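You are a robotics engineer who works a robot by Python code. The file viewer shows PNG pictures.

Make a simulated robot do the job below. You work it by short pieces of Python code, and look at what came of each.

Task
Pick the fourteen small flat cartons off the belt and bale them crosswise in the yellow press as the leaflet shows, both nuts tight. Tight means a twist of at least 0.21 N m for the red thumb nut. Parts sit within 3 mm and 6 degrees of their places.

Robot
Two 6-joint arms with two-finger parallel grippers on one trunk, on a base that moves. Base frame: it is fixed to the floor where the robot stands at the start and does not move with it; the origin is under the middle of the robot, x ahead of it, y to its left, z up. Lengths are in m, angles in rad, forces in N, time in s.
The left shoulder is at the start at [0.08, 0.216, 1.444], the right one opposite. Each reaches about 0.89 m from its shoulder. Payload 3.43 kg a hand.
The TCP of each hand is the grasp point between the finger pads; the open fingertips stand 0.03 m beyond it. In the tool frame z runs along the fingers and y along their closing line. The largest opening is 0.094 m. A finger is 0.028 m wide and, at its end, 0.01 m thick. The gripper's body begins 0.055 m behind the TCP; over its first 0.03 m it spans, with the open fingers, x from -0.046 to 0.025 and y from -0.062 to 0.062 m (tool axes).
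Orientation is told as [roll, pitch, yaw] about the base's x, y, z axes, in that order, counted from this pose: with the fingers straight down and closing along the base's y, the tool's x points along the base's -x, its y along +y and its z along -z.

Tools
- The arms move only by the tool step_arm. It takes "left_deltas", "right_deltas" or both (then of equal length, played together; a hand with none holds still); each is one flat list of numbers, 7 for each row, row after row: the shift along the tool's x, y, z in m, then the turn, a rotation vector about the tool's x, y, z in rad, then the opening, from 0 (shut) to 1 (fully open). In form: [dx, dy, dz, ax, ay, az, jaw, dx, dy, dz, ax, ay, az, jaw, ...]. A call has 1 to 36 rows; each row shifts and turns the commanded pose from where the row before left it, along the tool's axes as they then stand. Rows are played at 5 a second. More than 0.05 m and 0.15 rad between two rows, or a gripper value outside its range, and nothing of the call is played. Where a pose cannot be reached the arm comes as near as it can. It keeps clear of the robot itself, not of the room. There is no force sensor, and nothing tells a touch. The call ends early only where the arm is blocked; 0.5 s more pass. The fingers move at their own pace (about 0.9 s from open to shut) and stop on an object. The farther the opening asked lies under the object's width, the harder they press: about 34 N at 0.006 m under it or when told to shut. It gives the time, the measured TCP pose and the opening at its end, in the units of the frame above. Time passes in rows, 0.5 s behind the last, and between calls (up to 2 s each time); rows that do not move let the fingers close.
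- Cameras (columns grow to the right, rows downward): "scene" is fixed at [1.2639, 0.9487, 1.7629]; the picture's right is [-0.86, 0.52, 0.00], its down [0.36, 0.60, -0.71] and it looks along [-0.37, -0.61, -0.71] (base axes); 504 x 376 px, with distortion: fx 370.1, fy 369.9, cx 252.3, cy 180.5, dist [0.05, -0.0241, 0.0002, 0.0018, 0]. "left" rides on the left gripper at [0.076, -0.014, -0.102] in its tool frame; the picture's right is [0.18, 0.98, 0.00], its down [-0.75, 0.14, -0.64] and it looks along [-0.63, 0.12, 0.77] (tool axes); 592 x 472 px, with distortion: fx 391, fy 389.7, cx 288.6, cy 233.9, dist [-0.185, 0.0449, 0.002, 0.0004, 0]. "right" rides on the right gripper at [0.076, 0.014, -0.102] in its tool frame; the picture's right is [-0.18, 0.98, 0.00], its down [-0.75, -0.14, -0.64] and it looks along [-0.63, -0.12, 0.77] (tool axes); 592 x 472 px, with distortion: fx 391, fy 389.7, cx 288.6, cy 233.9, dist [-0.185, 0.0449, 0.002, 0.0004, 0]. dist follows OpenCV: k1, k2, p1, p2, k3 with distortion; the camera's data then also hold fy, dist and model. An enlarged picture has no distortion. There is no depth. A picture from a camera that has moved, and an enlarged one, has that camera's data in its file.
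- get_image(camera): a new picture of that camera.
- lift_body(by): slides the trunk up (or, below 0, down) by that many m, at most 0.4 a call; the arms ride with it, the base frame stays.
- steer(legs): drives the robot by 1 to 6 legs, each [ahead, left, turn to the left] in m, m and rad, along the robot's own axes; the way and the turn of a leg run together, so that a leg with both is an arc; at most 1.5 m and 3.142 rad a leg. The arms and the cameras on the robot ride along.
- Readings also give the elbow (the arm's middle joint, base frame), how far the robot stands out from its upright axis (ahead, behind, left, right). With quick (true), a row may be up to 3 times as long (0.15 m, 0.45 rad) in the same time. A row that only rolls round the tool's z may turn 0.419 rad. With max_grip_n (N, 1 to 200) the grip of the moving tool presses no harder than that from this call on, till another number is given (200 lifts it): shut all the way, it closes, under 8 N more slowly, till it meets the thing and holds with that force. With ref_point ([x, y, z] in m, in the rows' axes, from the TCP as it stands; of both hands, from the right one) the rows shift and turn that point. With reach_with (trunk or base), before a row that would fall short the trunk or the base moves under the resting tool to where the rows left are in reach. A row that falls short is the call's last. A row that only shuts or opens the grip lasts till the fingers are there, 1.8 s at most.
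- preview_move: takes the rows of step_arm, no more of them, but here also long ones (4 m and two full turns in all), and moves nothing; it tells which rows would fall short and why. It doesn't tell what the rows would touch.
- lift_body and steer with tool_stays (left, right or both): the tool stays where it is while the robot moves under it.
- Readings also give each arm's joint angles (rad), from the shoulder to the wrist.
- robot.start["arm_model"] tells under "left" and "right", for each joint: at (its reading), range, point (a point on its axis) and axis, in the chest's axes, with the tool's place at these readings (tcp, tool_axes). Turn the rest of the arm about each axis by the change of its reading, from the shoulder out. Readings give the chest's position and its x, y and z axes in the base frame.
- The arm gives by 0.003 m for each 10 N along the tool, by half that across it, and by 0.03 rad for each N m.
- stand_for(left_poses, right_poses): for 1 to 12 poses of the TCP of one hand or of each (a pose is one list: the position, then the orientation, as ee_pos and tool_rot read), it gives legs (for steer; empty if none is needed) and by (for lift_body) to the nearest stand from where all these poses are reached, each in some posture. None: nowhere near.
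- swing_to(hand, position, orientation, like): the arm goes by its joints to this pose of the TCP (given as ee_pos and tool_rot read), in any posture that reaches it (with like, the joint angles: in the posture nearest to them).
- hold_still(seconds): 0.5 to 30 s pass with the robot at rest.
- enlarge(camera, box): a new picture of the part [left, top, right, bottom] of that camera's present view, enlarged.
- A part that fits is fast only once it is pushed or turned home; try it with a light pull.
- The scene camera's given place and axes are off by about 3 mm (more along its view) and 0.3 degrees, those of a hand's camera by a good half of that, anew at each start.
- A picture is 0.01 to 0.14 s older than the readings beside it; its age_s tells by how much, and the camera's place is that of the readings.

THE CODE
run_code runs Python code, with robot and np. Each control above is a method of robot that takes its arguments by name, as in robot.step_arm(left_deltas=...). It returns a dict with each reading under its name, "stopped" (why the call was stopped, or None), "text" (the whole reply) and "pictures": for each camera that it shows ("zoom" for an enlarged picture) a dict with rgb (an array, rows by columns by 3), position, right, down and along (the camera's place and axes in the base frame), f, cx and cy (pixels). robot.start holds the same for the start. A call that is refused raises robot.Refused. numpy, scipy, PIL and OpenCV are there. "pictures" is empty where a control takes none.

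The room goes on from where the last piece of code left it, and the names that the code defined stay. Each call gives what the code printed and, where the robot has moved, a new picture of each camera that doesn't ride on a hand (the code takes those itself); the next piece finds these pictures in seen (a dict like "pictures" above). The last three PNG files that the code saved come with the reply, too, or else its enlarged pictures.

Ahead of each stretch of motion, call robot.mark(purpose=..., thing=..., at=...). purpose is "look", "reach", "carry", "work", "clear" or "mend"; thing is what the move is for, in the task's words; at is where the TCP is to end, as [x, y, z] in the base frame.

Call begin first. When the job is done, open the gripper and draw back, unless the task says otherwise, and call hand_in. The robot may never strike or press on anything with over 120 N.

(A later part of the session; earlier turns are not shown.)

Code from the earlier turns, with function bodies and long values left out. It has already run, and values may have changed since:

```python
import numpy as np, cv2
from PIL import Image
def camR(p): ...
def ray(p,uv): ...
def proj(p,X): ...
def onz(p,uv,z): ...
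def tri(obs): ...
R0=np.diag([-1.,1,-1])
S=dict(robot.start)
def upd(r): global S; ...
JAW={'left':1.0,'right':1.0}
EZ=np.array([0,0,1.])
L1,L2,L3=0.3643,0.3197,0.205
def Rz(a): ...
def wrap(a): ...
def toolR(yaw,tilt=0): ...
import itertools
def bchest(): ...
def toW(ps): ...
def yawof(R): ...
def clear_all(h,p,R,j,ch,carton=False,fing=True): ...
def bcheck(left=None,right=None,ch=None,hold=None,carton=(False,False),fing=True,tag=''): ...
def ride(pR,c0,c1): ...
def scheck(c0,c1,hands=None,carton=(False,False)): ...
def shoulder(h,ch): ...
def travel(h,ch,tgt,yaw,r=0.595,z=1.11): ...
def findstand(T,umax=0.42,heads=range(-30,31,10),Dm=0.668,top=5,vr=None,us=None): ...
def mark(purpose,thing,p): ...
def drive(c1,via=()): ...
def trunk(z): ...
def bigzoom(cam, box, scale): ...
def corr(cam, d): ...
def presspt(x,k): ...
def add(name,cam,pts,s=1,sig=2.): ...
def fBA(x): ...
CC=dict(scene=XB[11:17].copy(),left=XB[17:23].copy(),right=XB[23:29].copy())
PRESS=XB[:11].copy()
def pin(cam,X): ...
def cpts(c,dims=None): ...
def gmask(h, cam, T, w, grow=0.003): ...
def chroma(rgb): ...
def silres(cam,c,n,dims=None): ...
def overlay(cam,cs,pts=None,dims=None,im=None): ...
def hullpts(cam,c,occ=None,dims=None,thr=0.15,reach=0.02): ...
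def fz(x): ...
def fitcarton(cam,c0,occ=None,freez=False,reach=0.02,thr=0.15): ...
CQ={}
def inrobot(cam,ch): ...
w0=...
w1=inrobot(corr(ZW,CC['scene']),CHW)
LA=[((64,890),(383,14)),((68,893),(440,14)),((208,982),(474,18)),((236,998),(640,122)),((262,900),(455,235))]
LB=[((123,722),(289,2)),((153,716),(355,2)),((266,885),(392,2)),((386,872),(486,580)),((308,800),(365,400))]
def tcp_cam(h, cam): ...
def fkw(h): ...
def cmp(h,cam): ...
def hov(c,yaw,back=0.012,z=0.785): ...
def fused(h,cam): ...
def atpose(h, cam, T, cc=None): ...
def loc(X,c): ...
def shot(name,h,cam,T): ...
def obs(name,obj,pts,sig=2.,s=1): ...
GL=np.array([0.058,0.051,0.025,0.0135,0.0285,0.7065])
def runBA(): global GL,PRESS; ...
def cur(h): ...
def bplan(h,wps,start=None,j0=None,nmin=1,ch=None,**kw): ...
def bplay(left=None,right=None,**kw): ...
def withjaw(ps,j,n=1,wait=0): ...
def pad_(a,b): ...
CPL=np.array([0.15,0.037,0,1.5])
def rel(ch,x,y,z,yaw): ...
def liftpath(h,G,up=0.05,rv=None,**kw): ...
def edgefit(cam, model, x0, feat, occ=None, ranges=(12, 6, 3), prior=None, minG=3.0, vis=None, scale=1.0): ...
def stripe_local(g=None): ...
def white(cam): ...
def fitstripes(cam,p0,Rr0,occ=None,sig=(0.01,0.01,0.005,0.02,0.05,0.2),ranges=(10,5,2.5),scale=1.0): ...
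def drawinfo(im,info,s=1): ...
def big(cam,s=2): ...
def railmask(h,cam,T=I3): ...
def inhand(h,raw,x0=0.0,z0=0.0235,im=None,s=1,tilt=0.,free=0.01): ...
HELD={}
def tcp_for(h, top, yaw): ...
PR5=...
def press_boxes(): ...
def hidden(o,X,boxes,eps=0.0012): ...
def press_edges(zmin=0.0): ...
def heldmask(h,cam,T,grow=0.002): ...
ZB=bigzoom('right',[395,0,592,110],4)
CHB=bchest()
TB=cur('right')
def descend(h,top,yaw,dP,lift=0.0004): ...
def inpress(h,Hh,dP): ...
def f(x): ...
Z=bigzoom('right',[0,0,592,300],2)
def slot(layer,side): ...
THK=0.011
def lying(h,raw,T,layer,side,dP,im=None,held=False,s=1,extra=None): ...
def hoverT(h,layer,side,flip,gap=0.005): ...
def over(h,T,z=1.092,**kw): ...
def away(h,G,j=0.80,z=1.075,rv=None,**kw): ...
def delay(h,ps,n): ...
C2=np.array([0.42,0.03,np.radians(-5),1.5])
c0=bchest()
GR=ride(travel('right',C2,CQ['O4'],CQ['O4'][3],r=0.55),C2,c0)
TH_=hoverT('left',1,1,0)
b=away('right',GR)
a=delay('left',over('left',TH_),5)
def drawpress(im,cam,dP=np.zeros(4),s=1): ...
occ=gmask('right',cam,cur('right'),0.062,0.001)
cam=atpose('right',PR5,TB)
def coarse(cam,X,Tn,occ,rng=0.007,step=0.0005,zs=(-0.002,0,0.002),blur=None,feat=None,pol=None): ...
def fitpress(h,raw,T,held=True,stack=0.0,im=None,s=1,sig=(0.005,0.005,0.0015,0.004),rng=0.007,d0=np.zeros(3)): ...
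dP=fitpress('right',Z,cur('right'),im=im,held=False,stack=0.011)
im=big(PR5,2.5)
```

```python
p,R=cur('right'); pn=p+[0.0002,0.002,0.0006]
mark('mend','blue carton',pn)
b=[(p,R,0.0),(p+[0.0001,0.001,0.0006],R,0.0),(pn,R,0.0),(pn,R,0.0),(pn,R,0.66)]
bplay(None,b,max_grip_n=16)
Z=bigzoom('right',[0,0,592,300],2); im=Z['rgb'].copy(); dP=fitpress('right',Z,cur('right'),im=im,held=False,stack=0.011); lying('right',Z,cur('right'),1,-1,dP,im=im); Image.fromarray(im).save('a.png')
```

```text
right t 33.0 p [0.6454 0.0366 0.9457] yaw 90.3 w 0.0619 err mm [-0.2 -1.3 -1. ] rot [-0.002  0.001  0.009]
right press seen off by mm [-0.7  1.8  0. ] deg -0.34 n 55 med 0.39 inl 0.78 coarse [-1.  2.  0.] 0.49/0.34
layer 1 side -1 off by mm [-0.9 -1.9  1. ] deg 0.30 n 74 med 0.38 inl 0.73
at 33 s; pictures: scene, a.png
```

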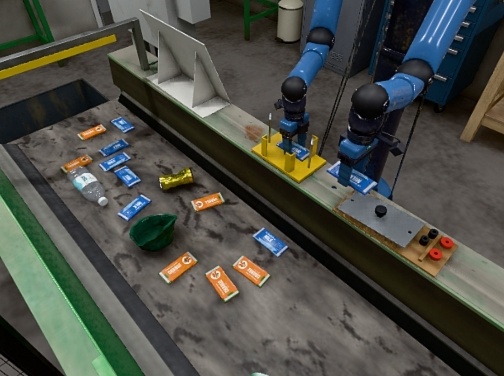

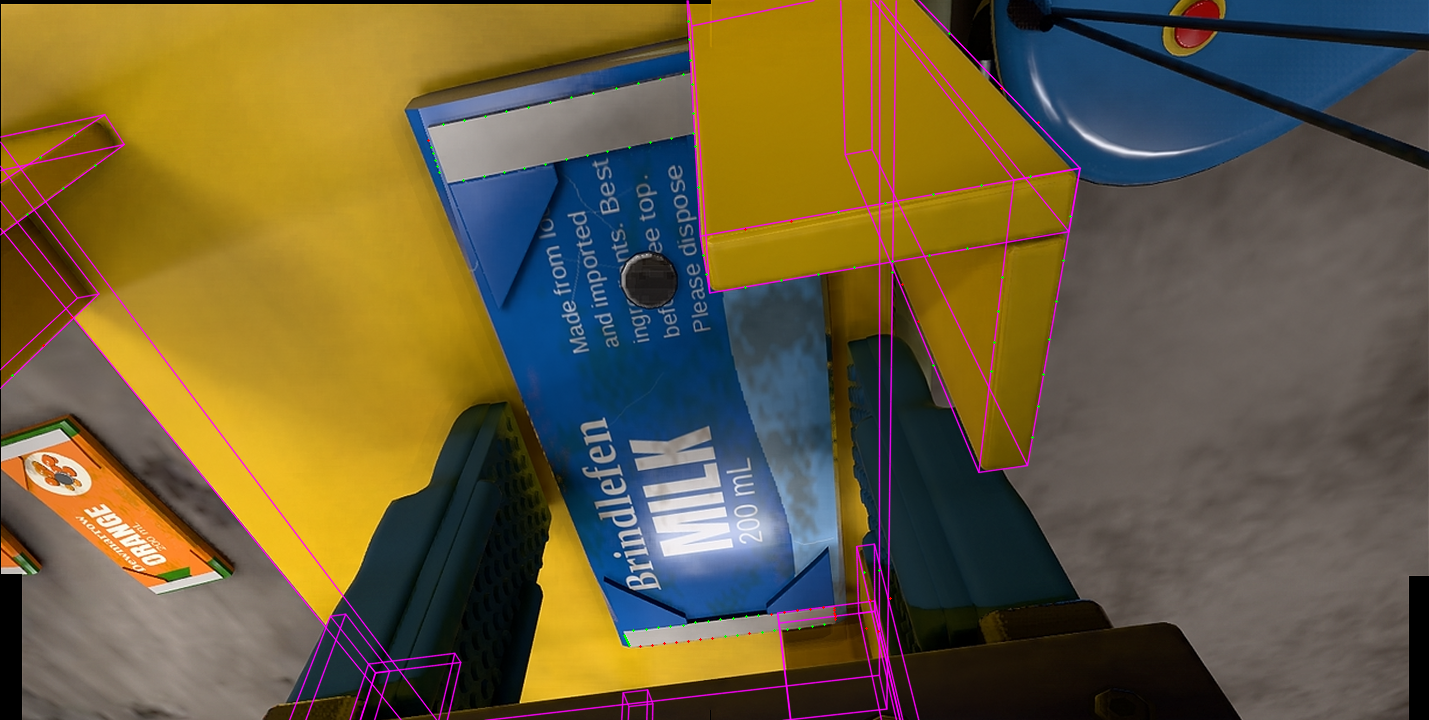

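```python
p,R=cur('right'); pn=p+[0.0007,0.0018,0.0028]
mark('mend','blue carton',pn)
b=[(p,R,0.0),(p,R,0.0),(p+[0.0,0.0003,0.0028],R,0.0),(pn,R,0.0),(pn,R,0.0)]
bplay(None,b,max_grip_n=16)
Z=bigzoom('right',[0,0,592,300],2); im=Z['rgb'].copy(); dP=fitpress('right',Z,cur('right'),im=im,held=False,stack=0.011); d=lying('right',Z,cur('right'),1,-1,dP,im=im); Image.fromarray(im).save('a.png')
```

```text
right t 34.6 p [0.6449 0.039  0.9479] yaw 89.9 w 0.0542 err mm [-1.3  0.5 -0.5] rot [-0.003  0.002 -0.006]
right press seen off by mm [-1.2  2.  -0.2] deg -0.32 n 56 med 0.37 inl 0.77 coarse [-1.5  2.   0. ] 0.48/0.35
layer 1 side -1 off by mm [-0.8  0.1  3.7] deg 0.32 n 67 med 0.30 inl 0.76
at 35 s; pictures: scene, a.png
```

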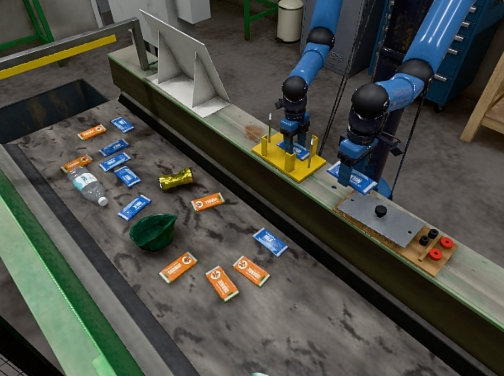

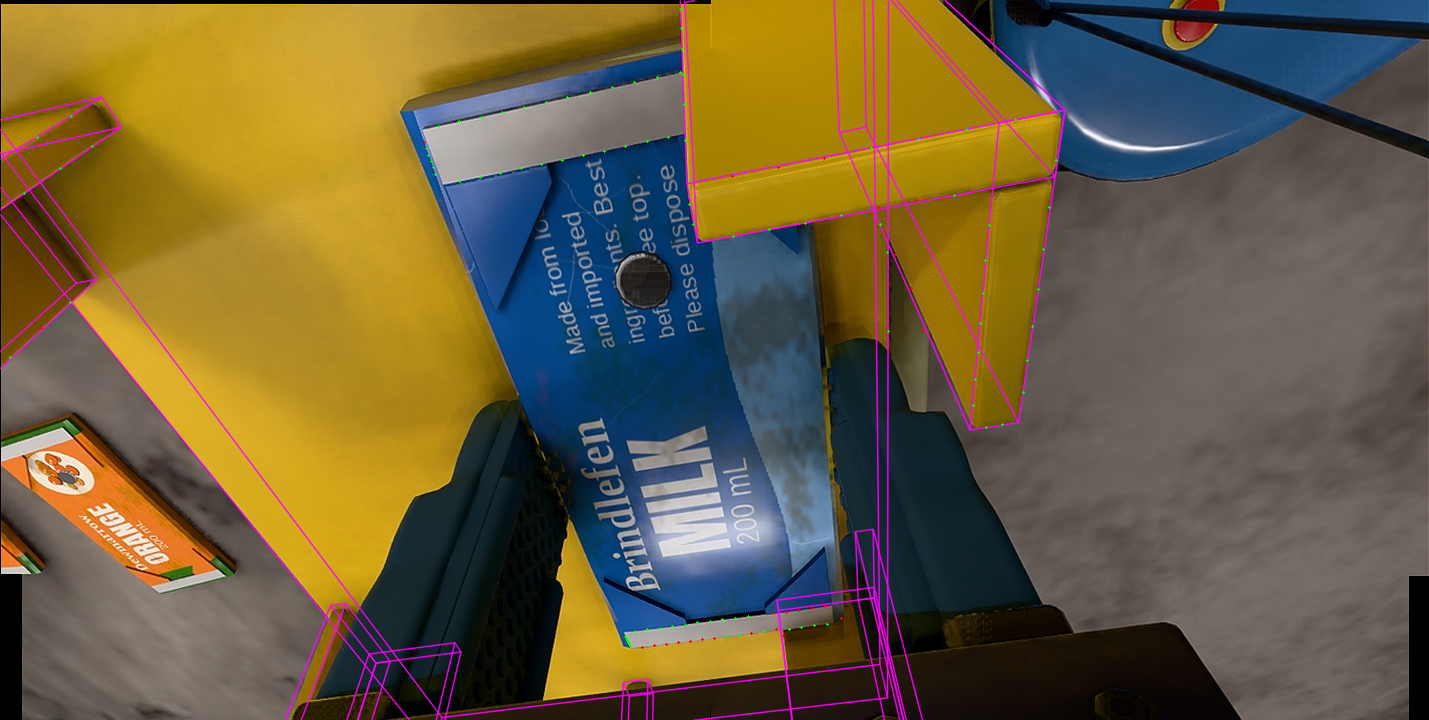

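```python
PRESS[0]-=0.0007; PRESS[1]+=0.002
p,R=cur('right'); c0=bchest()
GR=(np.array([0.775,-0.17,1.11]),toolR(CQ['O4'][3]-C2[2]))
pd=p+[0.0003,0,-0.0012]
rel_=[(pd,R,0.0),(pd,R,0.0),(pd,R,0.68)]
b=bplan('right',[dict(p=pd+[0,0,0.02],v=0.012,b=0),dict(p=[pd[0],pd[1]+0.002,1.085],R=toolR(np.pi/2),v=0.04,b=0.02),dict(p=GR[0],R=GR[1],j=0.8)],start=(pd,R),j0=0.68)
b=rel_+b
TH_=hoverT('left',1,1,0); a=delay('left',over('left',TH_),11)
ok=bcheck(a,b,carton=(True,False))
for i,x in enumerate(b): 
    d=clear_all('right',x[0],x[1],x[2],c0); 
    if d[0]<0.02: print(i,x[0].round(3),round(d[0],3),d[1:3])
```

```text
left rows 24 clear 0.000 press/37 D 0.585 q1 -0.42..0.15 q2max 0.61 q6min -1.98 q7 -1.72..-1.15 
 right rows 24 clear -0.014 press/31 D 0.576 q1 -0.48..-0.02 q2max 0.61 q6min -1.98 q7 -1.13..0.28 
 arm to arm 0.059 OK
0 [0.645 0.039 0.947] -0.014 ('press', 31)
1 [0.645 0.039 0.947] -0.014 ('press', 31)
2 [0.645 0.039 0.947] -0.014 ('press', 31)
3 [0.645 0.039 0.956] -0.014 ('press', 31)
4 [0.645 0.039 0.968] -0.014 ('press', 31)
5 [0.645 0.039 0.99 ] -0.014 ('press', 31)
6 [0.645 0.04  1.027] 0.006 ('press', 31)
at 35 s; pictures: none, as the robot has not moved
```

```python
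mark('carry','blue carton',TH_[0])
bplay(a,b)
def scenecheck(items,name='s.png',stack=None):
    Zs=bigzoom('scene',[248,108,332,186],6); im=big(Zs); L=max(l for l,_ in items)
    dP=fitpress('scene',Zs,None,stack=THK*L if stack is None else stack,im=im,s=2,sig=(0.005,0.005,0.0003,0.004)); cam=corr(Zs,CC['scene'])
    for layer,side in items:
        top,yw=slot(layer,side); top=top+dP[:3]+[0,0,0.0005]
        p,R,info=fitstripes(cam,top,Rz(yw+dP[3]),None,sig=(0.01,0.01,0.0002,0.001,0.001,0.1),scale=1,ranges=(6,4,2)); drawinfo(im,info,2)
        print('scene: layer',layer,'side',side,'off by mm',(Rz(-PRESS[3])@(p-top)*1000).round(1),'deg %.2f'%np.degrees(wrap(np.arctan2(R[1,0],R[0,0])-yw-dP[3])),'n',info['n'],'med %.2f inl %.2f'%(info['med'],info['inl']))
    Image.fromarray(im).save(name)
Z=bigzoom('left',[0,0,592,300],2); im=Z['rgb'].copy(); dP=fitpress('left',Z,cur('left'),im=im,stack=0.011); HELD['left']=inhand('left',Z,im=im); lying('left',Z,cur('left'),1,-1,dP,im=im,held=True); Image.fromarray(im).save('a.png')
inpress('left',HELD['left'],dP)
```

```text
left t 41.0 p [0.7047 0.0398 1.0278] yaw -90.2 w 0.0539 err mm [-0.7  1.2  0.3] rot [-0.001  0.003 -0.   ]
right t 41.0 p [ 0.7762 -0.1691  1.1105] yaw -15.1 w 0.0751 err mm [1.2 0.9 0.5] rot [ 0.005 -0.002 -0.001]
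left press seen off by mm [-0.6 -2.1  0.5] deg -0.27 n 117 med 0.45 inl 0.74 coarse [-0.5 -2.   0. ] 0.62/0.49
left in hand [ 0.3  0.7 25.3] turn deg [ 0.05 -1.44 -0.08] n 78 med 0.40 inl 0.77
layer 1 side -1 off by mm [ 0.2  0.3 -1.3] deg 0.39 n 29 med 0.09 inl 0.93
carton top in press mm [30.   3.5 90.5] yaw -89.83
at 41 s; pictures: scene, a.png
```

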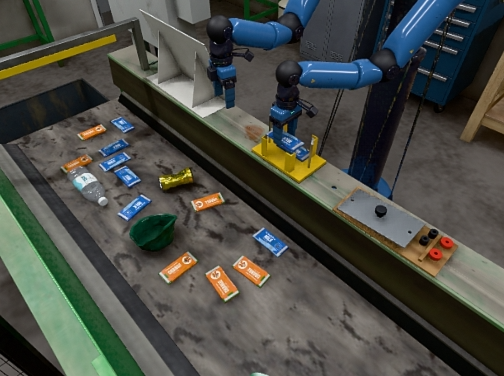

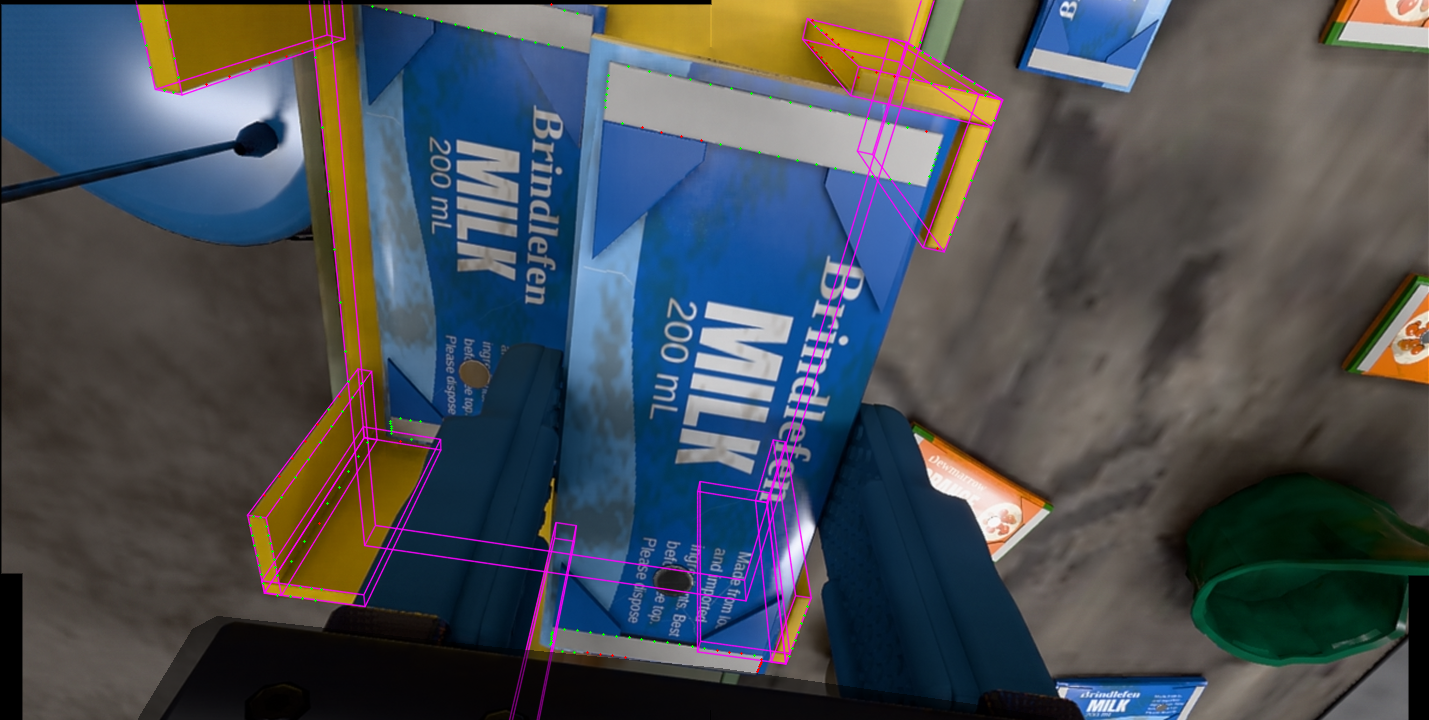

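```python
PRESS[3]-=0.005; dP[3]+=0.005
def align(h,layer,side,flip,dP,dz=-0.0015):
    top,yw=slot(layer,side); p,R=cur(h); T=tcp_for(h,top+dP[:3],wrap(yw+flip*np.pi)); Rn=Rz(wrap(yawof(T[1])-yawof(R)))@R
    pn=top+dP[:3]-Rn@HELD[h][0]; pn[2]=p[2]+dz; return pn,Rn
def look(h,layer,side,name='a.png',other=False,d0=np.zeros(3),tilt=0.):
    Z=bigzoom(h,[0,0,592,300],2); im=Z['rgb'].copy(); HELD[h]=inhand(h,Z,im=im,x0=HELD[h][0][0],z0=HELD[h][0][2],tilt=tilt)
    dP=fitpress(h,Z,cur(h),im=im,stack=THK*(layer-(0 if other else 1)),d0=d0)
    if other: lying(h,Z,cur(h),layer,-side,dP,im=im,held=True)
    Image.fromarray(im).save(name); top,yw=slot(layer,side); p,R=cur(h); e=Rz(-PRESS[3])@(p+R@HELD[h][0]-top-dP[:3])
    print('>> held carton off its place by mm',(e*1000).round(1),'deg %.2f'%np.degrees(wrap(2*(yawof(R@HELD[h][1]@R0)-yw))/2)); return dP,e
pn,Rn=align('left',1,1,0,dP)
bplay(bplan('left',[dict(p=pn,R=Rn,v=0.004)],nmin=2))
dP,e=look('left',1,1,d0=dP[:3])
```

```text
left t 41.7 p [0.7041 0.0362 1.0262] yaw -90.2 w 0.0539 err mm [-0.8 -0.2 -0.1] rot [0.    0.    0.005]
left in hand [ 0.3  0.7 25.3] turn deg [ 0.05 -1.43 -0.08] n 78 med 0.44 inl 0.76
left press seen off by mm [-0.9 -2.7 -0. ] deg 0.07 n 127 med 0.52 inl 0.73 coarse [-0.  -0.5  0. ] 0.68/0.45
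>> held carton off its place by mm [-0.5  0.4 78.5] deg 0.19
at 42 s; pictures: scene, a.png
```

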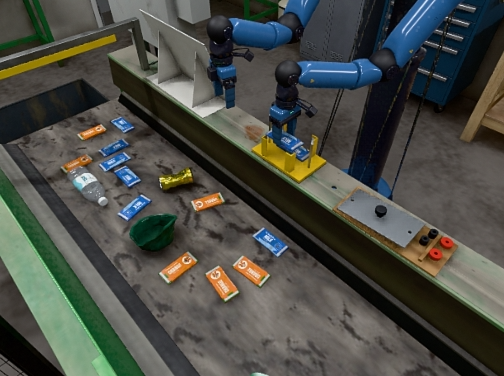

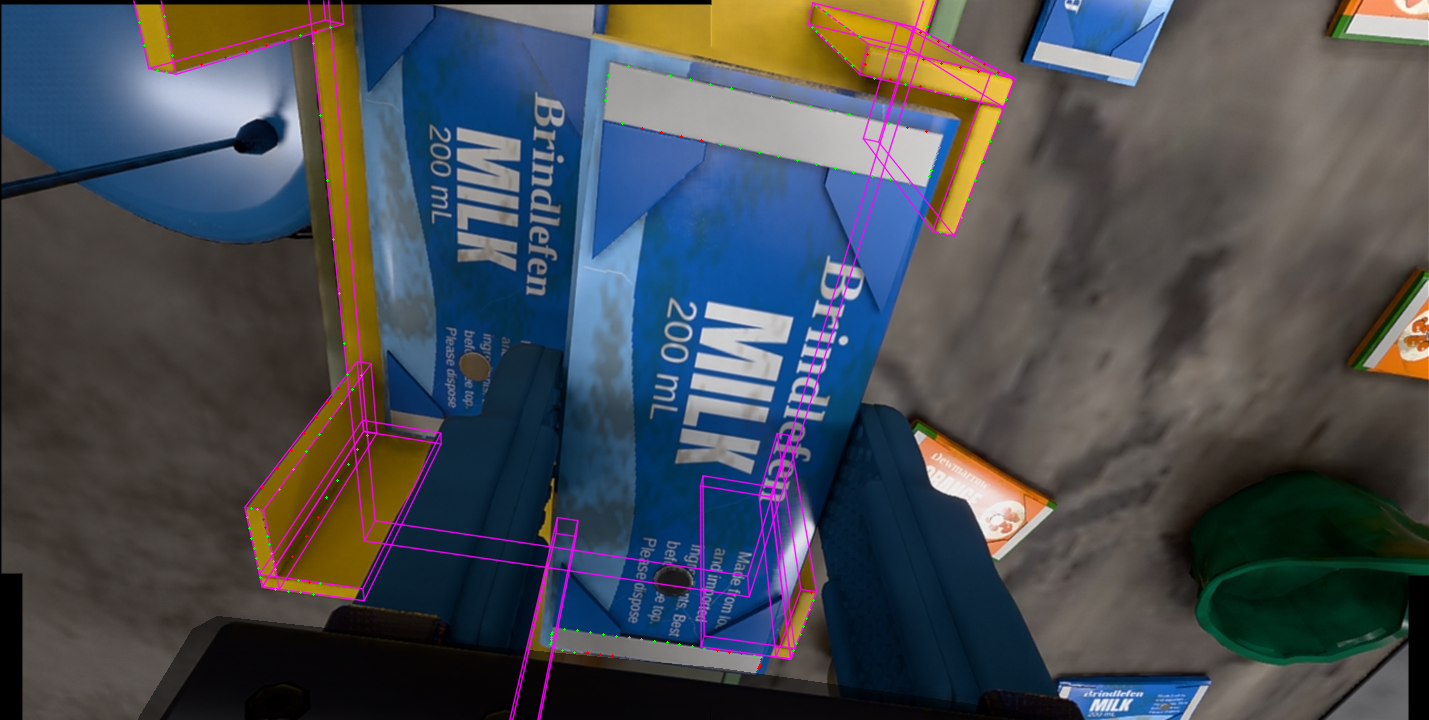

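```python
def lower(h,layer,side,flip,dP,second,fing=0.03):
    pn,Rn=align(h,layer,side,flip,dP); top,yw=slot(layer,side); p,R=cur(h)
    z=top[2]+0.5*dP[2]+((0.0015+fing) if second else (0.0008-(Rn@HELD[h][0])[2]))
    w=[dict(p=[*pn[:2],p[2]-0.003],R=R if abs(wrap(yawof(Rn)-yawof(R)))<0.008 else Rn,v=0.004,b=0.001)]
    if p[2]-z>0.024: w+=[dict(p=[*pn[:2],p[2]-0.010],v=0.006,b=0),dict(p=[*pn[:2],z+0.006],v=0.02,b=0)]
    w+=[dict(p=[*pn[:2],z],v=0.006)]
    return bplan(h,w)
a=lower('left',1,1,0,dP,True); print(np.round([x[0] for x in a],4)[:,2]); bcheck(a,None,fing=False)
bplay(a)
dP,e=look('left',1,1,d0=dP[:3],other=True)
```

```text
[1.0225 1.0171 1.0061 0.9881 0.97   0.9589 0.9539]
 left rows 7 clear 0.007 rod2/30 D 0.623 q1 -0.43..-0.43 q2max 0.49 q6min -1.78 q7 -1.15..-1.15 
 right rows 1 clear 0.152 leaflet/28 D 0.575 q1 -0.02..-0.02 q2max 0.61 q6min -1.98 q7 0.28..0.28 
 arm to arm 0.107 OK
left t 43.5 p [0.7053 0.0345 0.9548] yaw -90.3 w 0.0539 err mm [ 0.7 -1.3  0.9] rot [-0.    -0.    -0.001]
left in hand [ 0.3  0.7 25.3] turn deg [ 0.02 -1.46 -0.09] n 78 med 0.41 inl 0.81
left press seen off by mm [-0.8 -2.5 -0.1] deg -0.05 n 85 med 0.74 inl 0.59 coarse [-0. -0.  0.] 0.63/0.39
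layer 1 side -1 off by mm [-0.4 -0.2 -2. ] deg -0.16 n 39 med 0.22 inl 0.92
>> held carton off its place by mm [ 0.6 -1.4  7.1] deg 0.13
at 44 s; pictures: scene, a.png
```

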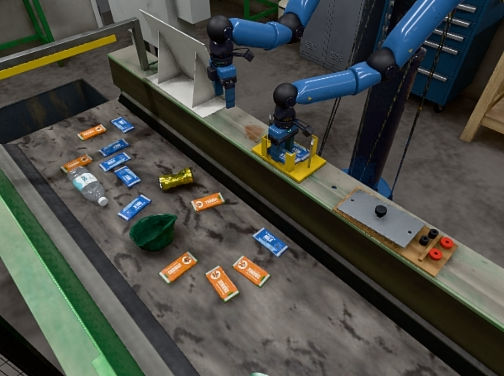

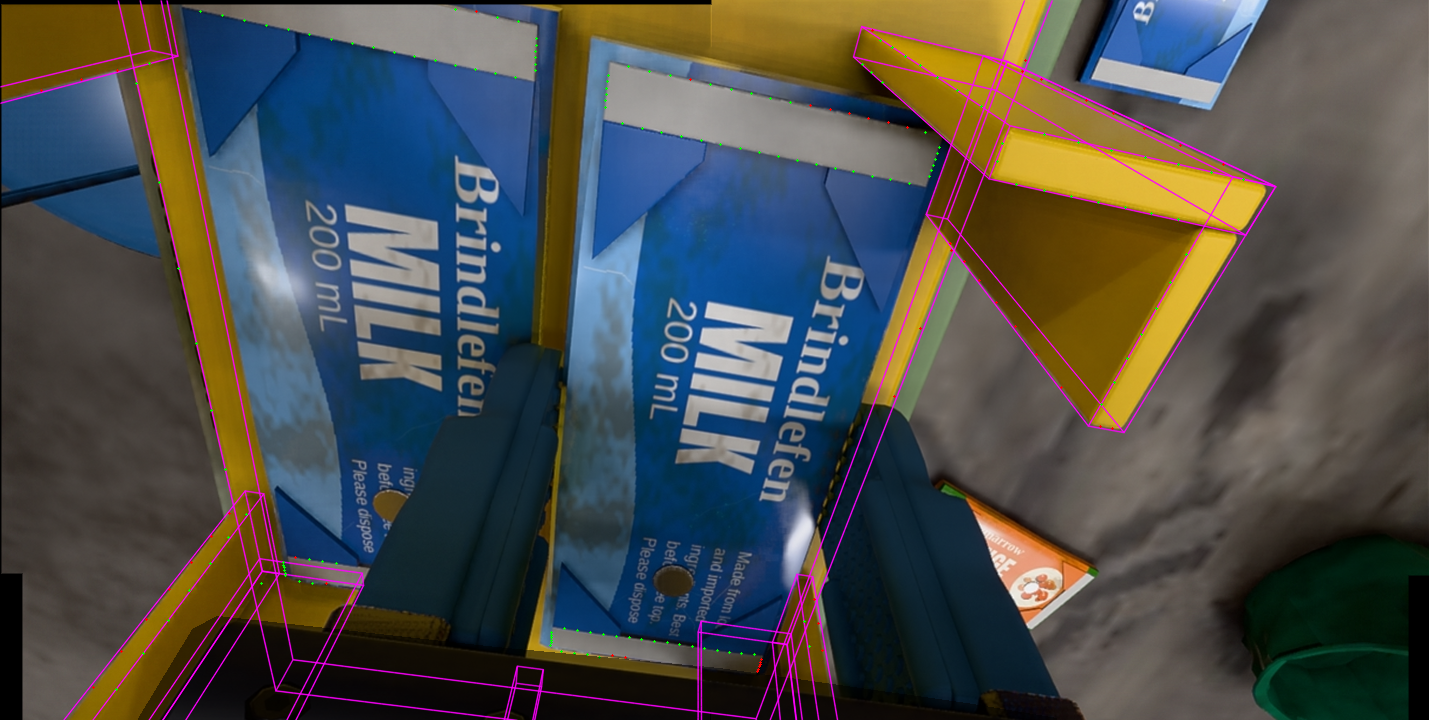

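```python
def release(h,e,dz=0.0,j=0.68,thr=0.0008):
    p,R=cur(h); d=-Rz(PRESS[3])@np.r_[e[:2],0]*0.8*(np.linalg.norm(e[:2])>thr)+[0,0,dz]
    ps=([(p+d,R,0.0)]*2 if np.linalg.norm(d)>0 else [])+[(p+d,R,j)]
    return ps
bplay(release('left',e,dz=-0.001))
def laid(h,layer,sides,name='a.png',d0=np.zeros(3)):
    Z=bigzoom(h,[0,0,592,300],2); im=Z['rgb'].copy(); dP=fitpress(h,Z,cur(h),im=im,held=False,stack=THK*layer,d0=d0)
    out=[lying(h,Z,cur(h),layer,s_,dP,im=im) for s_ in sides]; Image.fromarray(im).save(name); return out
laid('left',1,(-1,1),d0=dP[:3])
```

```text
left t 44.9 p [0.7042 0.0354 0.955 ] yaw -90.5 w 0.064 err mm [-0.6 -0.3  1.2] rot [ 0.     0.    -0.004]
left press seen off by mm [ 0.3 -2.3 -0.9] deg -0.22 n 101 med 0.54 inl 0.66 coarse [ 1. -0.  0.] 0.63/0.40
layer 1 side -1 off by mm [-0.9  0.1  1.2] deg 0.20 n 35 med 0.17 inl 0.97
layer 1 side 1 off by mm [ 0.9 -1.2 -0.3] deg 0.07 n 87 med 0.21 inl 0.84
at 45 s; pictures: scene, a.png
```

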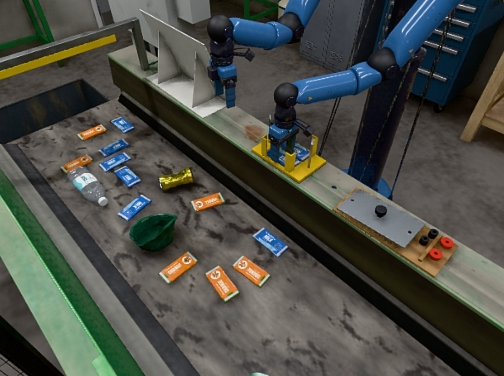

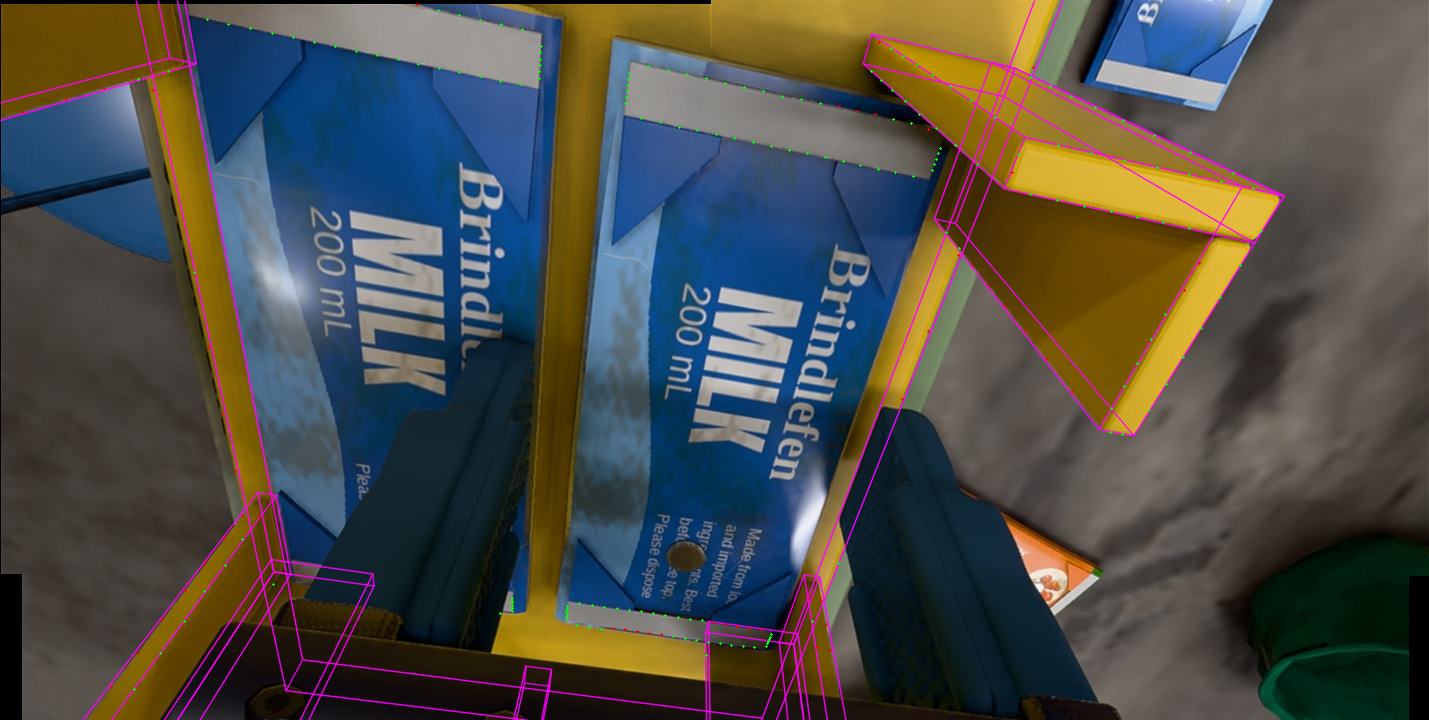

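```python
C2=np.array([0.42,0.045,np.radians(-5),1.5]); c0=bchest()
GLf=ride(travel('left',C2,CQ['O2'],CQ['O2'][3],r=0.55),C2,c0)
a=away('left',GLf,z=1.085); print(GLf[0])
if bcheck(a,None):
    mark('clear','blue carton',GLf[0]); bplay(a)
    scenecheck([(1,-1),(1,1)])
```

```text
[0.7795 0.226  1.11  ]
 left rows 11 clear -0.014 press/31 D 0.618 q1 -0.43..-0.05 q2max 0.63 q6min -1.98 q7 -1.32..-1.15 
 right rows 1 clear 0.122 rod1/34 D 0.576 q1 -0.02..-0.02 q2max 0.61 q6min -1.98 q7 0.28..0.28 
 arm to arm 0.107 OK
left t 47.8 p [0.7809 0.2278 1.1082] yaw -78.4 w 0.0748 err mm [ 1.4  1.8 -1.8] rot [-0.003 -0.005 -0.   ]
scene press seen off by mm [ 0.9 -1.9  0. ] deg 0.24 n 251 med 0.28 inl 0.68 coarse [ 1.5 -1.   0. ] 0.63/0.63
scene: layer 1 side -1 off by mm [ 0.4  1.1 -0. ] deg -0.24 n 63 med 0.22 inl 0.97
scene: layer 1 side 1 off by mm [ 1.7  0.2 -0. ] deg 0.11 n 56 med 0.19 inl 0.96
at 48 s; pictures: scene, s.png
```

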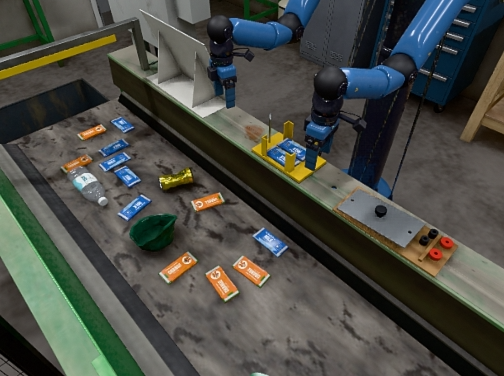

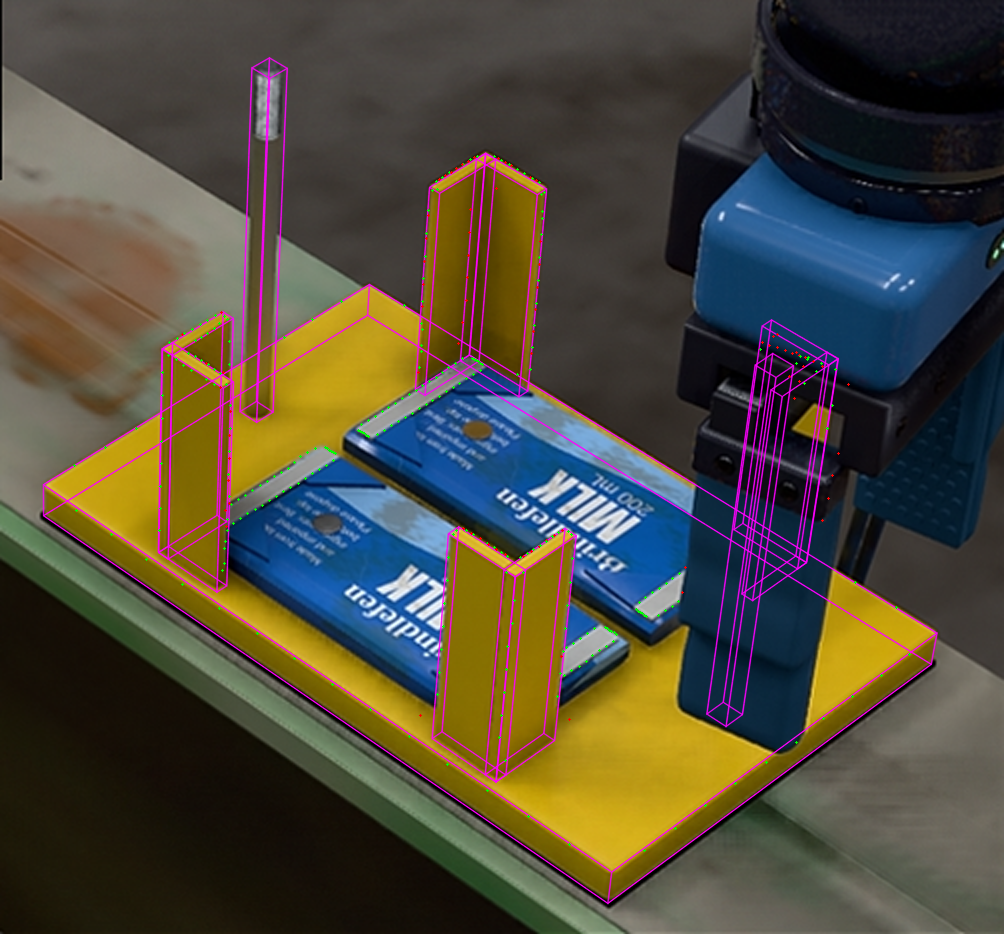

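```python
cb=inrobot(atpose('right',ZB,TB),CHB)
for z in(0.26,0.28,0.30): print(z,'anchor',onz(cb,(160,198),z).round(3),'outline',onz(cb,[(93,40),(95,200),(110,340),(170,440),(250,487),(350,500),(480,478),(600,420),(750,325),(920,212)],z)[:,:2].round(3).tolist())
print('wheel',onz(cb,[(65,320),(180,513)],0.06).round(3))
print('tri anchor',tri([(cb,(160,198)),(w0,(155,1173))]))
for nm,l in(('upper',((200,200),(1020,196))),('lower',((215,215),(1020,448)))):
    n2=np.cross(*ray(cb,l)); n2/=np.linalg.norm(n2)
    for i in(2,3):
        for w_,LL in((w0,LA),(w1,LB)):
            n0=np.cross(*ray(w_,LL[i])); n0/=np.linalg.norm(n0)
            print(nm,i,[np.linalg.solve([n0,n2,EZ],[n0@w_['position'],n2@cb['position'],z]).round(3).tolist() for z in(0.28,0.45,0.85,1.4)])
```

```text
0.26 anchor [0.218 0.112 0.26 ] outline [[0.252, 0.042], [0.249, 0.107], [0.239, 0.172], [0.206, 0.227], [0.162, 0.26], [0.108, 0.277], [0.04, 0.278], [-0.016, 0.259], [-0.081, 0.224], [-0.148, 0.186]]
0.28 anchor [0.224 0.108 0.28 ] outline [[0.257, 0.039], [0.254, 0.103], [0.245, 0.166], [0.212, 0.22], [0.169, 0.252], [0.116, 0.269], [0.05, 0.27], [-0.005, 0.251], [-0.068, 0.217], [-0.133, 0.18]]
0.3 anchor [0.23  0.103 0.3  ] outline [[0.263, 0.036], [0.26, 0.099], [0.251, 0.161], [0.219, 0.213], [0.177, 0.245], [0.125, 0.261], [0.061, 0.262], [0.006, 0.243], [-0.055, 0.211], [-0.119, 0.174]]
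wheel [[0.211 0.211 0.06 ]
 [0.133 0.345 0.06 ]]
tri anchor (array([0.2234, 0.108 , 0.2815]), [array([2.3, 0.9]), array([-1.2,  0.3])])
upper 2 [[0.223, 0.109, 0.28], [0.191, 0.088, 0.45], [0.118, 0.038, 0.85], [0.017, -0.031, 1.4]]
upper 2 [[0.225, 0.108, 0.28], [0.193, 0.087, 0.45], [0.119, 0.037, 0.85], [0.016, -0.031, 1.4]]
upper 3 [[0.223, 0.109, 0.28], [0.158, 0.094, 0.45], [0.006, 0.058, 0.85], [-0.203, 0.009, 1.4]]
upper 3 [[0.236, 0.106, 0.28], [0.164, 0.093, 0.45], [-0.007, 0.06, 0.85], [-0.24, 0.015, 1.4]]
lower 2 [[0.223, 0.109, 0.28], [0.209, 0.101, 0.45], [0.177, 0.084, 0.85], [0.133, 0.06, 1.4]]
lower 2 [[0.224, 0.108, 0.28], [0.212, 0.1, 0.45], [0.182, 0.082, 0.85], [0.142, 0.056, 1.4]]
lower 3 [[0.223, 0.109, 0.28], [0.187, 0.111, 0.45], [0.103, 0.117, 0.85], [-0.013, 0.124, 1.4]]
lower 3 [[0.232, 0.105, 0.28], [0.195, 0.108, 0.45], [0.106, 0.115, 0.85], [-0.015, 0.125, 1.4]]
at 48 s; pictures: none, as the robot has not moved
```

```python
WIRES=[((0.224,0.108,0.28),(0.017,-0.031,1.4)),((0.224,0.108,0.28),(-0.014,0.125,1.4)),((0.14,-0.175,0.28),(-0.019,-0.11,1.4)),((0.14,-0.175,0.28),(-0.127,-0.132,1.4)),((-0.157,0.15,0.28),(-0.014,0.125,1.4)),((-0.157,0.15,0.28),(-0.13,0.1,1.4))]
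def wire_clear(ch):
    m=9
    for a_,b_ in WIRES:
        a_,b_=np.array(a_),np.array(b_)
        for z,lim in((0.82,0.595),(0.45,0.66)):
            X=a_+(b_-a_)*(z-0.28)/1.12; m=min(m,lim-(ch[0]+(Rz(ch[2])@X)[0])-0.004)
    return m
def gyaw(n,flip): return wrap(CQ[n][3]+flip*np.pi)
def gpose(n,flip,z=0.7305,off=0.0):
    y=gyaw(n,flip); return np.r_[CQ[n][:2]-off*np.array([np.cos(y),np.sin(y)]),z],toolR(y)
def trunk_for(ch,T,Dm=0.666):
    z=1.5
    for h,(p,R) in T.items():
        W=p-L3*R[:,2]; r=np.linalg.norm((W-shoulder(h,ch))[:2]); z=min(z,W[2]+np.sqrt(max(Dm**2-r*r,0)))
    return z
def hoverpaths(picks,start=None,ch=None):
    out={}
    for h,(n,flip,off) in picks.items():
        y=gyaw(n,flip); H_=hov(np.r_[gpose(n,flip,off=off)[0]],y,back=0.010,z=0.78)
        out[h]=bplan(h,[dict(p=H_[0],R=H_[1],j=0.8)],start=None if start is None else start[h],ch=ch)
    return out
picks=dict(left=('O2',0,0.),right=('O4',0,0.))
c0=bchest(); print('wires %.3f'%wire_clear(C2)); o=scheck(c0,C2); mark('reach','orange cartons',gpose('O2',0)[0]); drive(C2)
c1=bchest(); c1[3]=trunk_for(c1,{h:gpose(n,f,off=of) for h,(n,f,of) in picks.items()})
o=scheck(bchest(),c1); hp=hoverpaths(picks,o,c1)
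ok=bcheck(hp['left'],hp['right'],ch=c1) and bcheck([(*gpose('O2',0),0.8)],[(*gpose('O4',0),0.8)],ch=c1)
if ok:
    trunk(c1[3]); hp=hoverpaths(picks); bplay(hp['left'],hp['right'])
def seecarton(h,n,name):
    Z=bigzoom(h,[100,0,492,300],2); T=cur(h); cam=atpose(h,Z,T); occ=gmask(h,cam,T,S[h+'_gripper_width'],0.0)|railmask(h,cam); c=CQ[n]
    Ps,Ts,Is=stripe_local(); R=Rz(c[3]); p0=np.r_[c[:2],0.7075]
    d,s1,s2=coarse(cam,p0+Ps@R.T,Ts@R.T,occ,rng=0.010,zs=(0,),feat=white(cam)[...,0],pol=Is@R.T)
    p,R,info=fitstripes(cam,p0+d,R,occ,sig=(0.01,0.01,0.002,0.001,0.001,0.1),scale=1,ranges=(10,5,3))
    im=Z['rgb'].copy(); drawinfo(im,info); Image.fromarray(im).save(name); yw=np.arctan2(R[1,0],R[0,0])
    print(h,n,p.round(4),'moved mm',((p[:2]-c[:2])*1000).round(1),'deg %.1f'%np.degrees(wrap(yw-c[3])),'n',info['n'],'med %.2f inl %.2f'%(info['med'],info['inl']),'%.2f/%.2f'%(s1,s2)); CQ[n]=np.r_[p,yw]
if ok: seecarton('left','O2','a.png'); seecarton('right','O4','b.png')
```

```text
wires 0.037
ride left clear 0.101 rod2/31 ends [1.063 0.179 1.107] yaw -83
ride right clear 0.122 rod1/34 ends [ 1.024 -0.215  1.111] yaw -20
ride leg [ 0.268  0.019 -0.086] base clear 0.315
drove to [ 0.4145  0.0453 -0.0913  1.4997] aim [ 0.42   0.045 -0.087  1.5  ] dt 3.6 stands out [0.683, 0.402, 0.373, 0.372]
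ride left clear 0.080 rod2/12 ends [1.058 0.177 0.994] yaw -84
ride right clear 0.101 rod1/12 ends [ 1.018 -0.217  0.998] yaw -20
ride leg [0. 0. 0.] base clear 0.317
 left rows 8 clear 0.050 rod2/12 D 0.632 q1 -0.05..-0.02 q2max 0.60 q6min -1.94 q7 -1.34..-1.32 
 right rows 8 clear 0.055 ledge/30 D 0.589 q1 -0.18..-0.02 q2max 0.59 q6min -1.96 q7 0.28..0.43 
 arm to arm 0.239 OK
 left rows 1 clear 0.058 rod2/12 D 0.666 q1 -0.04..-0.04 q2max 0.51 q6min -1.19 q7 -1.32..-1.32 
 right rows 1 clear 0.048 ledge/19 D 0.630 q1 -0.17..-0.17 q2max 0.30 q6min -1.32 q7 0.43..0.43 
 arm to arm 0.230 OK
trunk [ 0.4147  0.0457 -0.0912  1.3861] dt 2.0
left t 56.0 p [1.0004 0.1971 0.7796] yaw -83.6 w 0.0748 err mm [ 1.6 -0.2 -0.4] rot [-0.003 -0.004 -0.005]
right t 56.0 p [ 0.9047 -0.14    0.7796] yaw -20.2 w 0.0751 err mm [ 0.4 -0.2 -0.4] rot [ 0.002  0.001 -0.003]
left O2 [0.999  0.187  0.7096] moved mm [-1.1 -0.4] deg -0.3 n 88 med 0.27 inl 0.91 0.76/0.67
right O4 [ 0.9133 -0.1427  0.7076] moved mm [-0.4  0.6] deg -0.2 n 88 med 0.19 inl 0.88 0.76/0.61
at 56 s; pictures: scene, a.png, b.png
```

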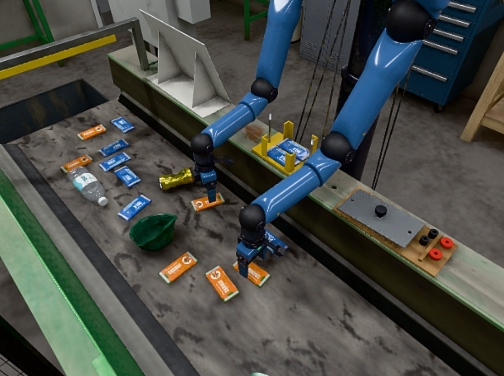

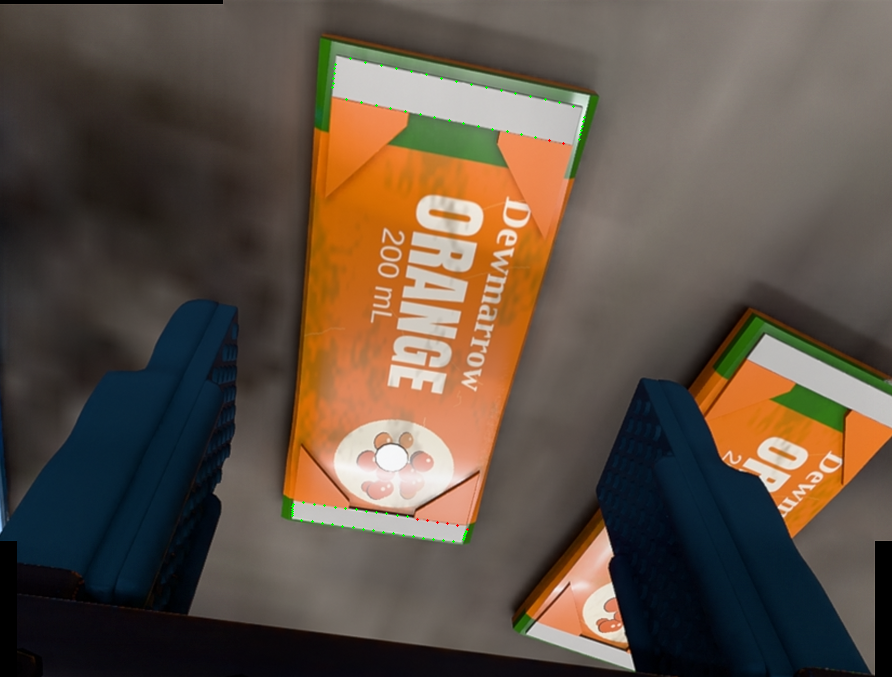

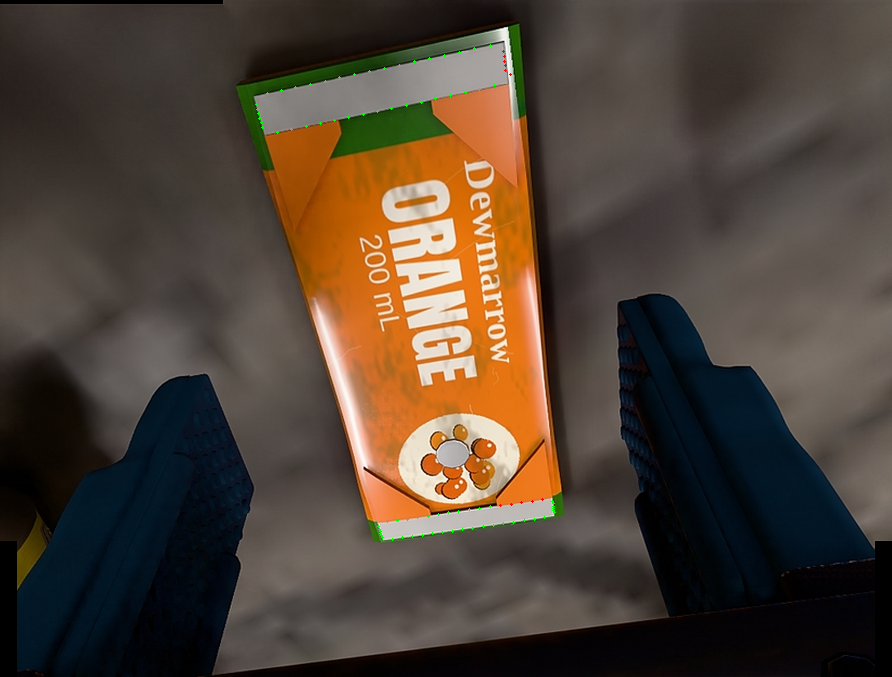

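```python
def grasp(picks,thing,z=0.7297,j=0.76):
    ps={}
    for h,(n,f,of) in picks.items():
        G=gpose(n,f,z=z,off=of); ps[h]=bplan(h,[dict(p=G[0]+[0,0,0.015],R=G[1],j=j,v=0.025,b=0.01),dict(p=G[0],v=0.012)])
    N=max(len(x) for x in ps.values())
    for h in ps: ps[h]=withjaw(ps[h]+[ps[h][-1]]*(N-len(ps[h])),0,wait=1)
    if not bcheck(ps.get('left'),ps.get('right')): return False
    mark('reach',thing,G[0]); bplay(ps.get('left'),ps.get('right'),max_grip_n=16)
    ok=all(0.052<S[h+'_gripper_width']<0.056 for h in ps)
    if not ok: print('GRIP NOT AS EXPECTED')
    return ok
def measure_held(hs,offs=None):
    ims=[]
    for h in hs:
        Z=bigzoom(h,[195,0,425,300] if h=='left' else [150,0,385,300],2); im=Z['rgb'].copy(); HELD[h]=inhand(h,Z,im=im,x0=-(offs or {}).get(h,0),z0=0.0225); ims.append(im[:620])
    Image.fromarray(np.hstack(ims)).save('h.png')
if grasp(picks,'orange cartons'):
    measure_held(['left','right'])
    c0=bchest(); cu=c0.copy(); cu[3]=1.5
    GR=ride((np.array([0.715,0.008,1.105]),toolR(0)),CPL,cu); GLf=ride((np.array([0.77,0.30,1.105]),toolR(0)),CPL,cu)
    GR=ride(GR,cu,c0); GLf=ride(GLf,cu,c0)
    a=liftpath('left',GLf); b=liftpath('right',GR)
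    ok=bcheck(a,b,carton=(True,True)); o=scheck(c0,cu,dict(left=GLf,right=GR),carton=(True,True)); o=scheck(cu,CPL,o,carton=(True,True))
```

```text
left rows 6 clear 0.051 rod2/12 D 0.666 q1 -0.04..-0.03 q2max 0.51 q6min -1.38 q7 -1.34..-1.32 
 right rows 6 clear 0.047 ledge/19 D 0.630 q1 -0.17..-0.17 q2max 0.30 q6min -1.47 q7 0.43..0.43 
 arm to arm 0.229 OK
left t 58.8 p [0.997  0.1877 0.7306] yaw -83.6 w 0.0545 err mm [-1.9  0.8  0.9] rot [0.002 0.001 0.001]
right t 58.8 p [ 0.9134 -0.1421  0.7299] yaw -20.2 w 0.0542 err mm [0.1 0.6 0.2] rot [ 0.    -0.001  0.   ]
left in hand [-1.2  0.7 23.1] turn deg [-0.04 -0.71 -0.09] n 68 med 0.26 inl 0.96
right in hand [-0.7  0.1 22.2] turn deg [0.06 0.05 0.06] n 68 med 0.15 inl 0.96
 left rows 14 clear 0.049 rod2/12 D 0.656 q1 -0.04..0.09 q2max 0.60 q6min -1.97 q7 -1.33..-0.09 
 right rows 10 clear 0.025 rod1/12 D 0.623 q1 -0.37..-0.17 q2max 0.54 q6min -2.01 q7 0.37..0.43 
 arm to arm 0.165 OK
ride left clear 0.100 rod2/12 ends [1.056 0.251 1.105] yaw -5
ride right clear 0.025 rod1/12 ends [ 0.974 -0.034  1.105] yaw -5
ride leg [0. 0. 0.] base clear 0.318
ride left clear 0.131 knob/42 ends [0.77  0.3   1.105] yaw 0
ride right clear 0.044 rod1/41 ends [0.715 0.008 1.105] yaw 0
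ride leg [-0.264 -0.021  0.091] base clear 0.318
at 59 s; pictures: scene, h.png
```

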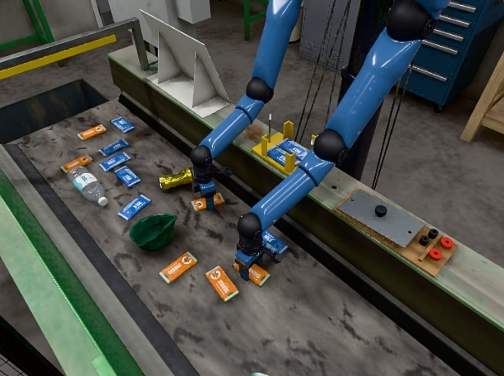

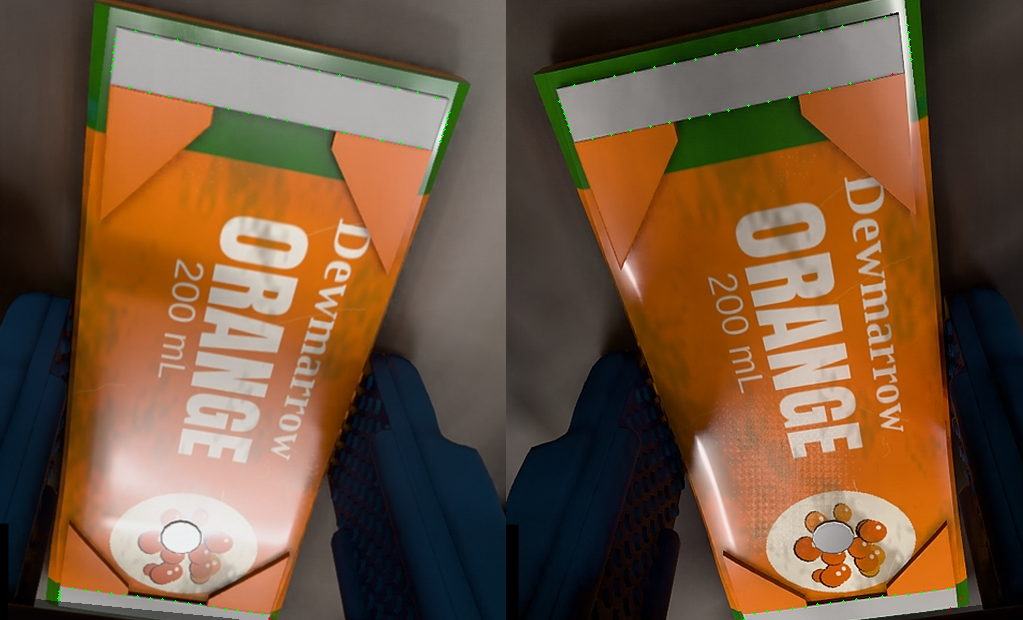

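```python
PRESS[1]-=0.001; PRESS[0]-=0.0004
def settle(): upd(robot.hold_still(seconds=0.5))
def bias(yaw): return 0.0011*np.array([np.cos(yaw),np.sin(yaw),0])
def hoverT(h,layer,side,flip,gap=0.005):
    top,yw=slot(layer,side); y=wrap(yw+flip*np.pi); return tcp_for(h,np.r_[top[:2],PRESS[2]+PRESS[7]+0.011+gap]+bias(y),y)
if ok:
    mark('carry','orange cartons',hoverT('right',2,-1,0)[0])
    bplay(a,b); trunk(1.5); drive(CPL); settle()
    T=hoverT('right',2,-1,0); b=bplan('right',[dict(p=T[0]+[0,0,0.025],R=T[1],v=0.03,b=0.015),dict(p=T[0],v=0.012)])
    if bcheck(None,b,carton=(True,True)):
        bplay(None,b); dP,e=look('right',2,-1)
```

```text
left t 62.6 p [1.0581 0.2503 0.9892] yaw -5.1 w 0.0541 err mm [ 2.4 -1.  -1.9] rot [0.001 0.001 0.002]
right t 62.6 p [ 0.9748 -0.0358  0.9893] yaw -5.3 w 0.0541 err mm [ 0.5 -1.3 -1.8] rot [ 0.001  0.001 -0.001]
trunk [ 0.4164  0.045  -0.0912  1.4981] dt 2.0
drove to [ 0.1458  0.036  -0.0015  1.4993] aim [0.15  0.037 0.    1.5  ] dt 2.4 stands out [0.664, 0.394, 0.372, 0.363]
 left rows 1 clear 0.128 knob/42 D 0.575 q1 0.09..0.09 q2max 0.60 q6min -1.97 q7 -0.09..-0.09 
 right rows 6 clear -0.003 press/37 D 0.561 q1 -0.40..-0.37 q2max 0.54 q6min -1.98 q7 0.37..0.40 
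 arm to arm 0.178 OK
right t 69.2 p [0.6757 0.0079 1.0266] yaw -0.7 w 0.0541 err mm [0.1 0.1 2.2] rot [ 0.001 -0.    -0.003]
right in hand [-0.8  0.  22.2] turn deg [0.08 0.05 0.03] n 72 med 0.22 inl 0.92
right press seen off by mm [ 1.7 -0.9  0.2] deg 0.15 n 132 med 0.53 inl 0.78 coarse [ 1.5 -0.5  0. ] 0.65/0.47
>> held carton off its place by mm [-0.5  1.  70.8] deg -0.16
at 69 s; pictures: scene, a.png
```

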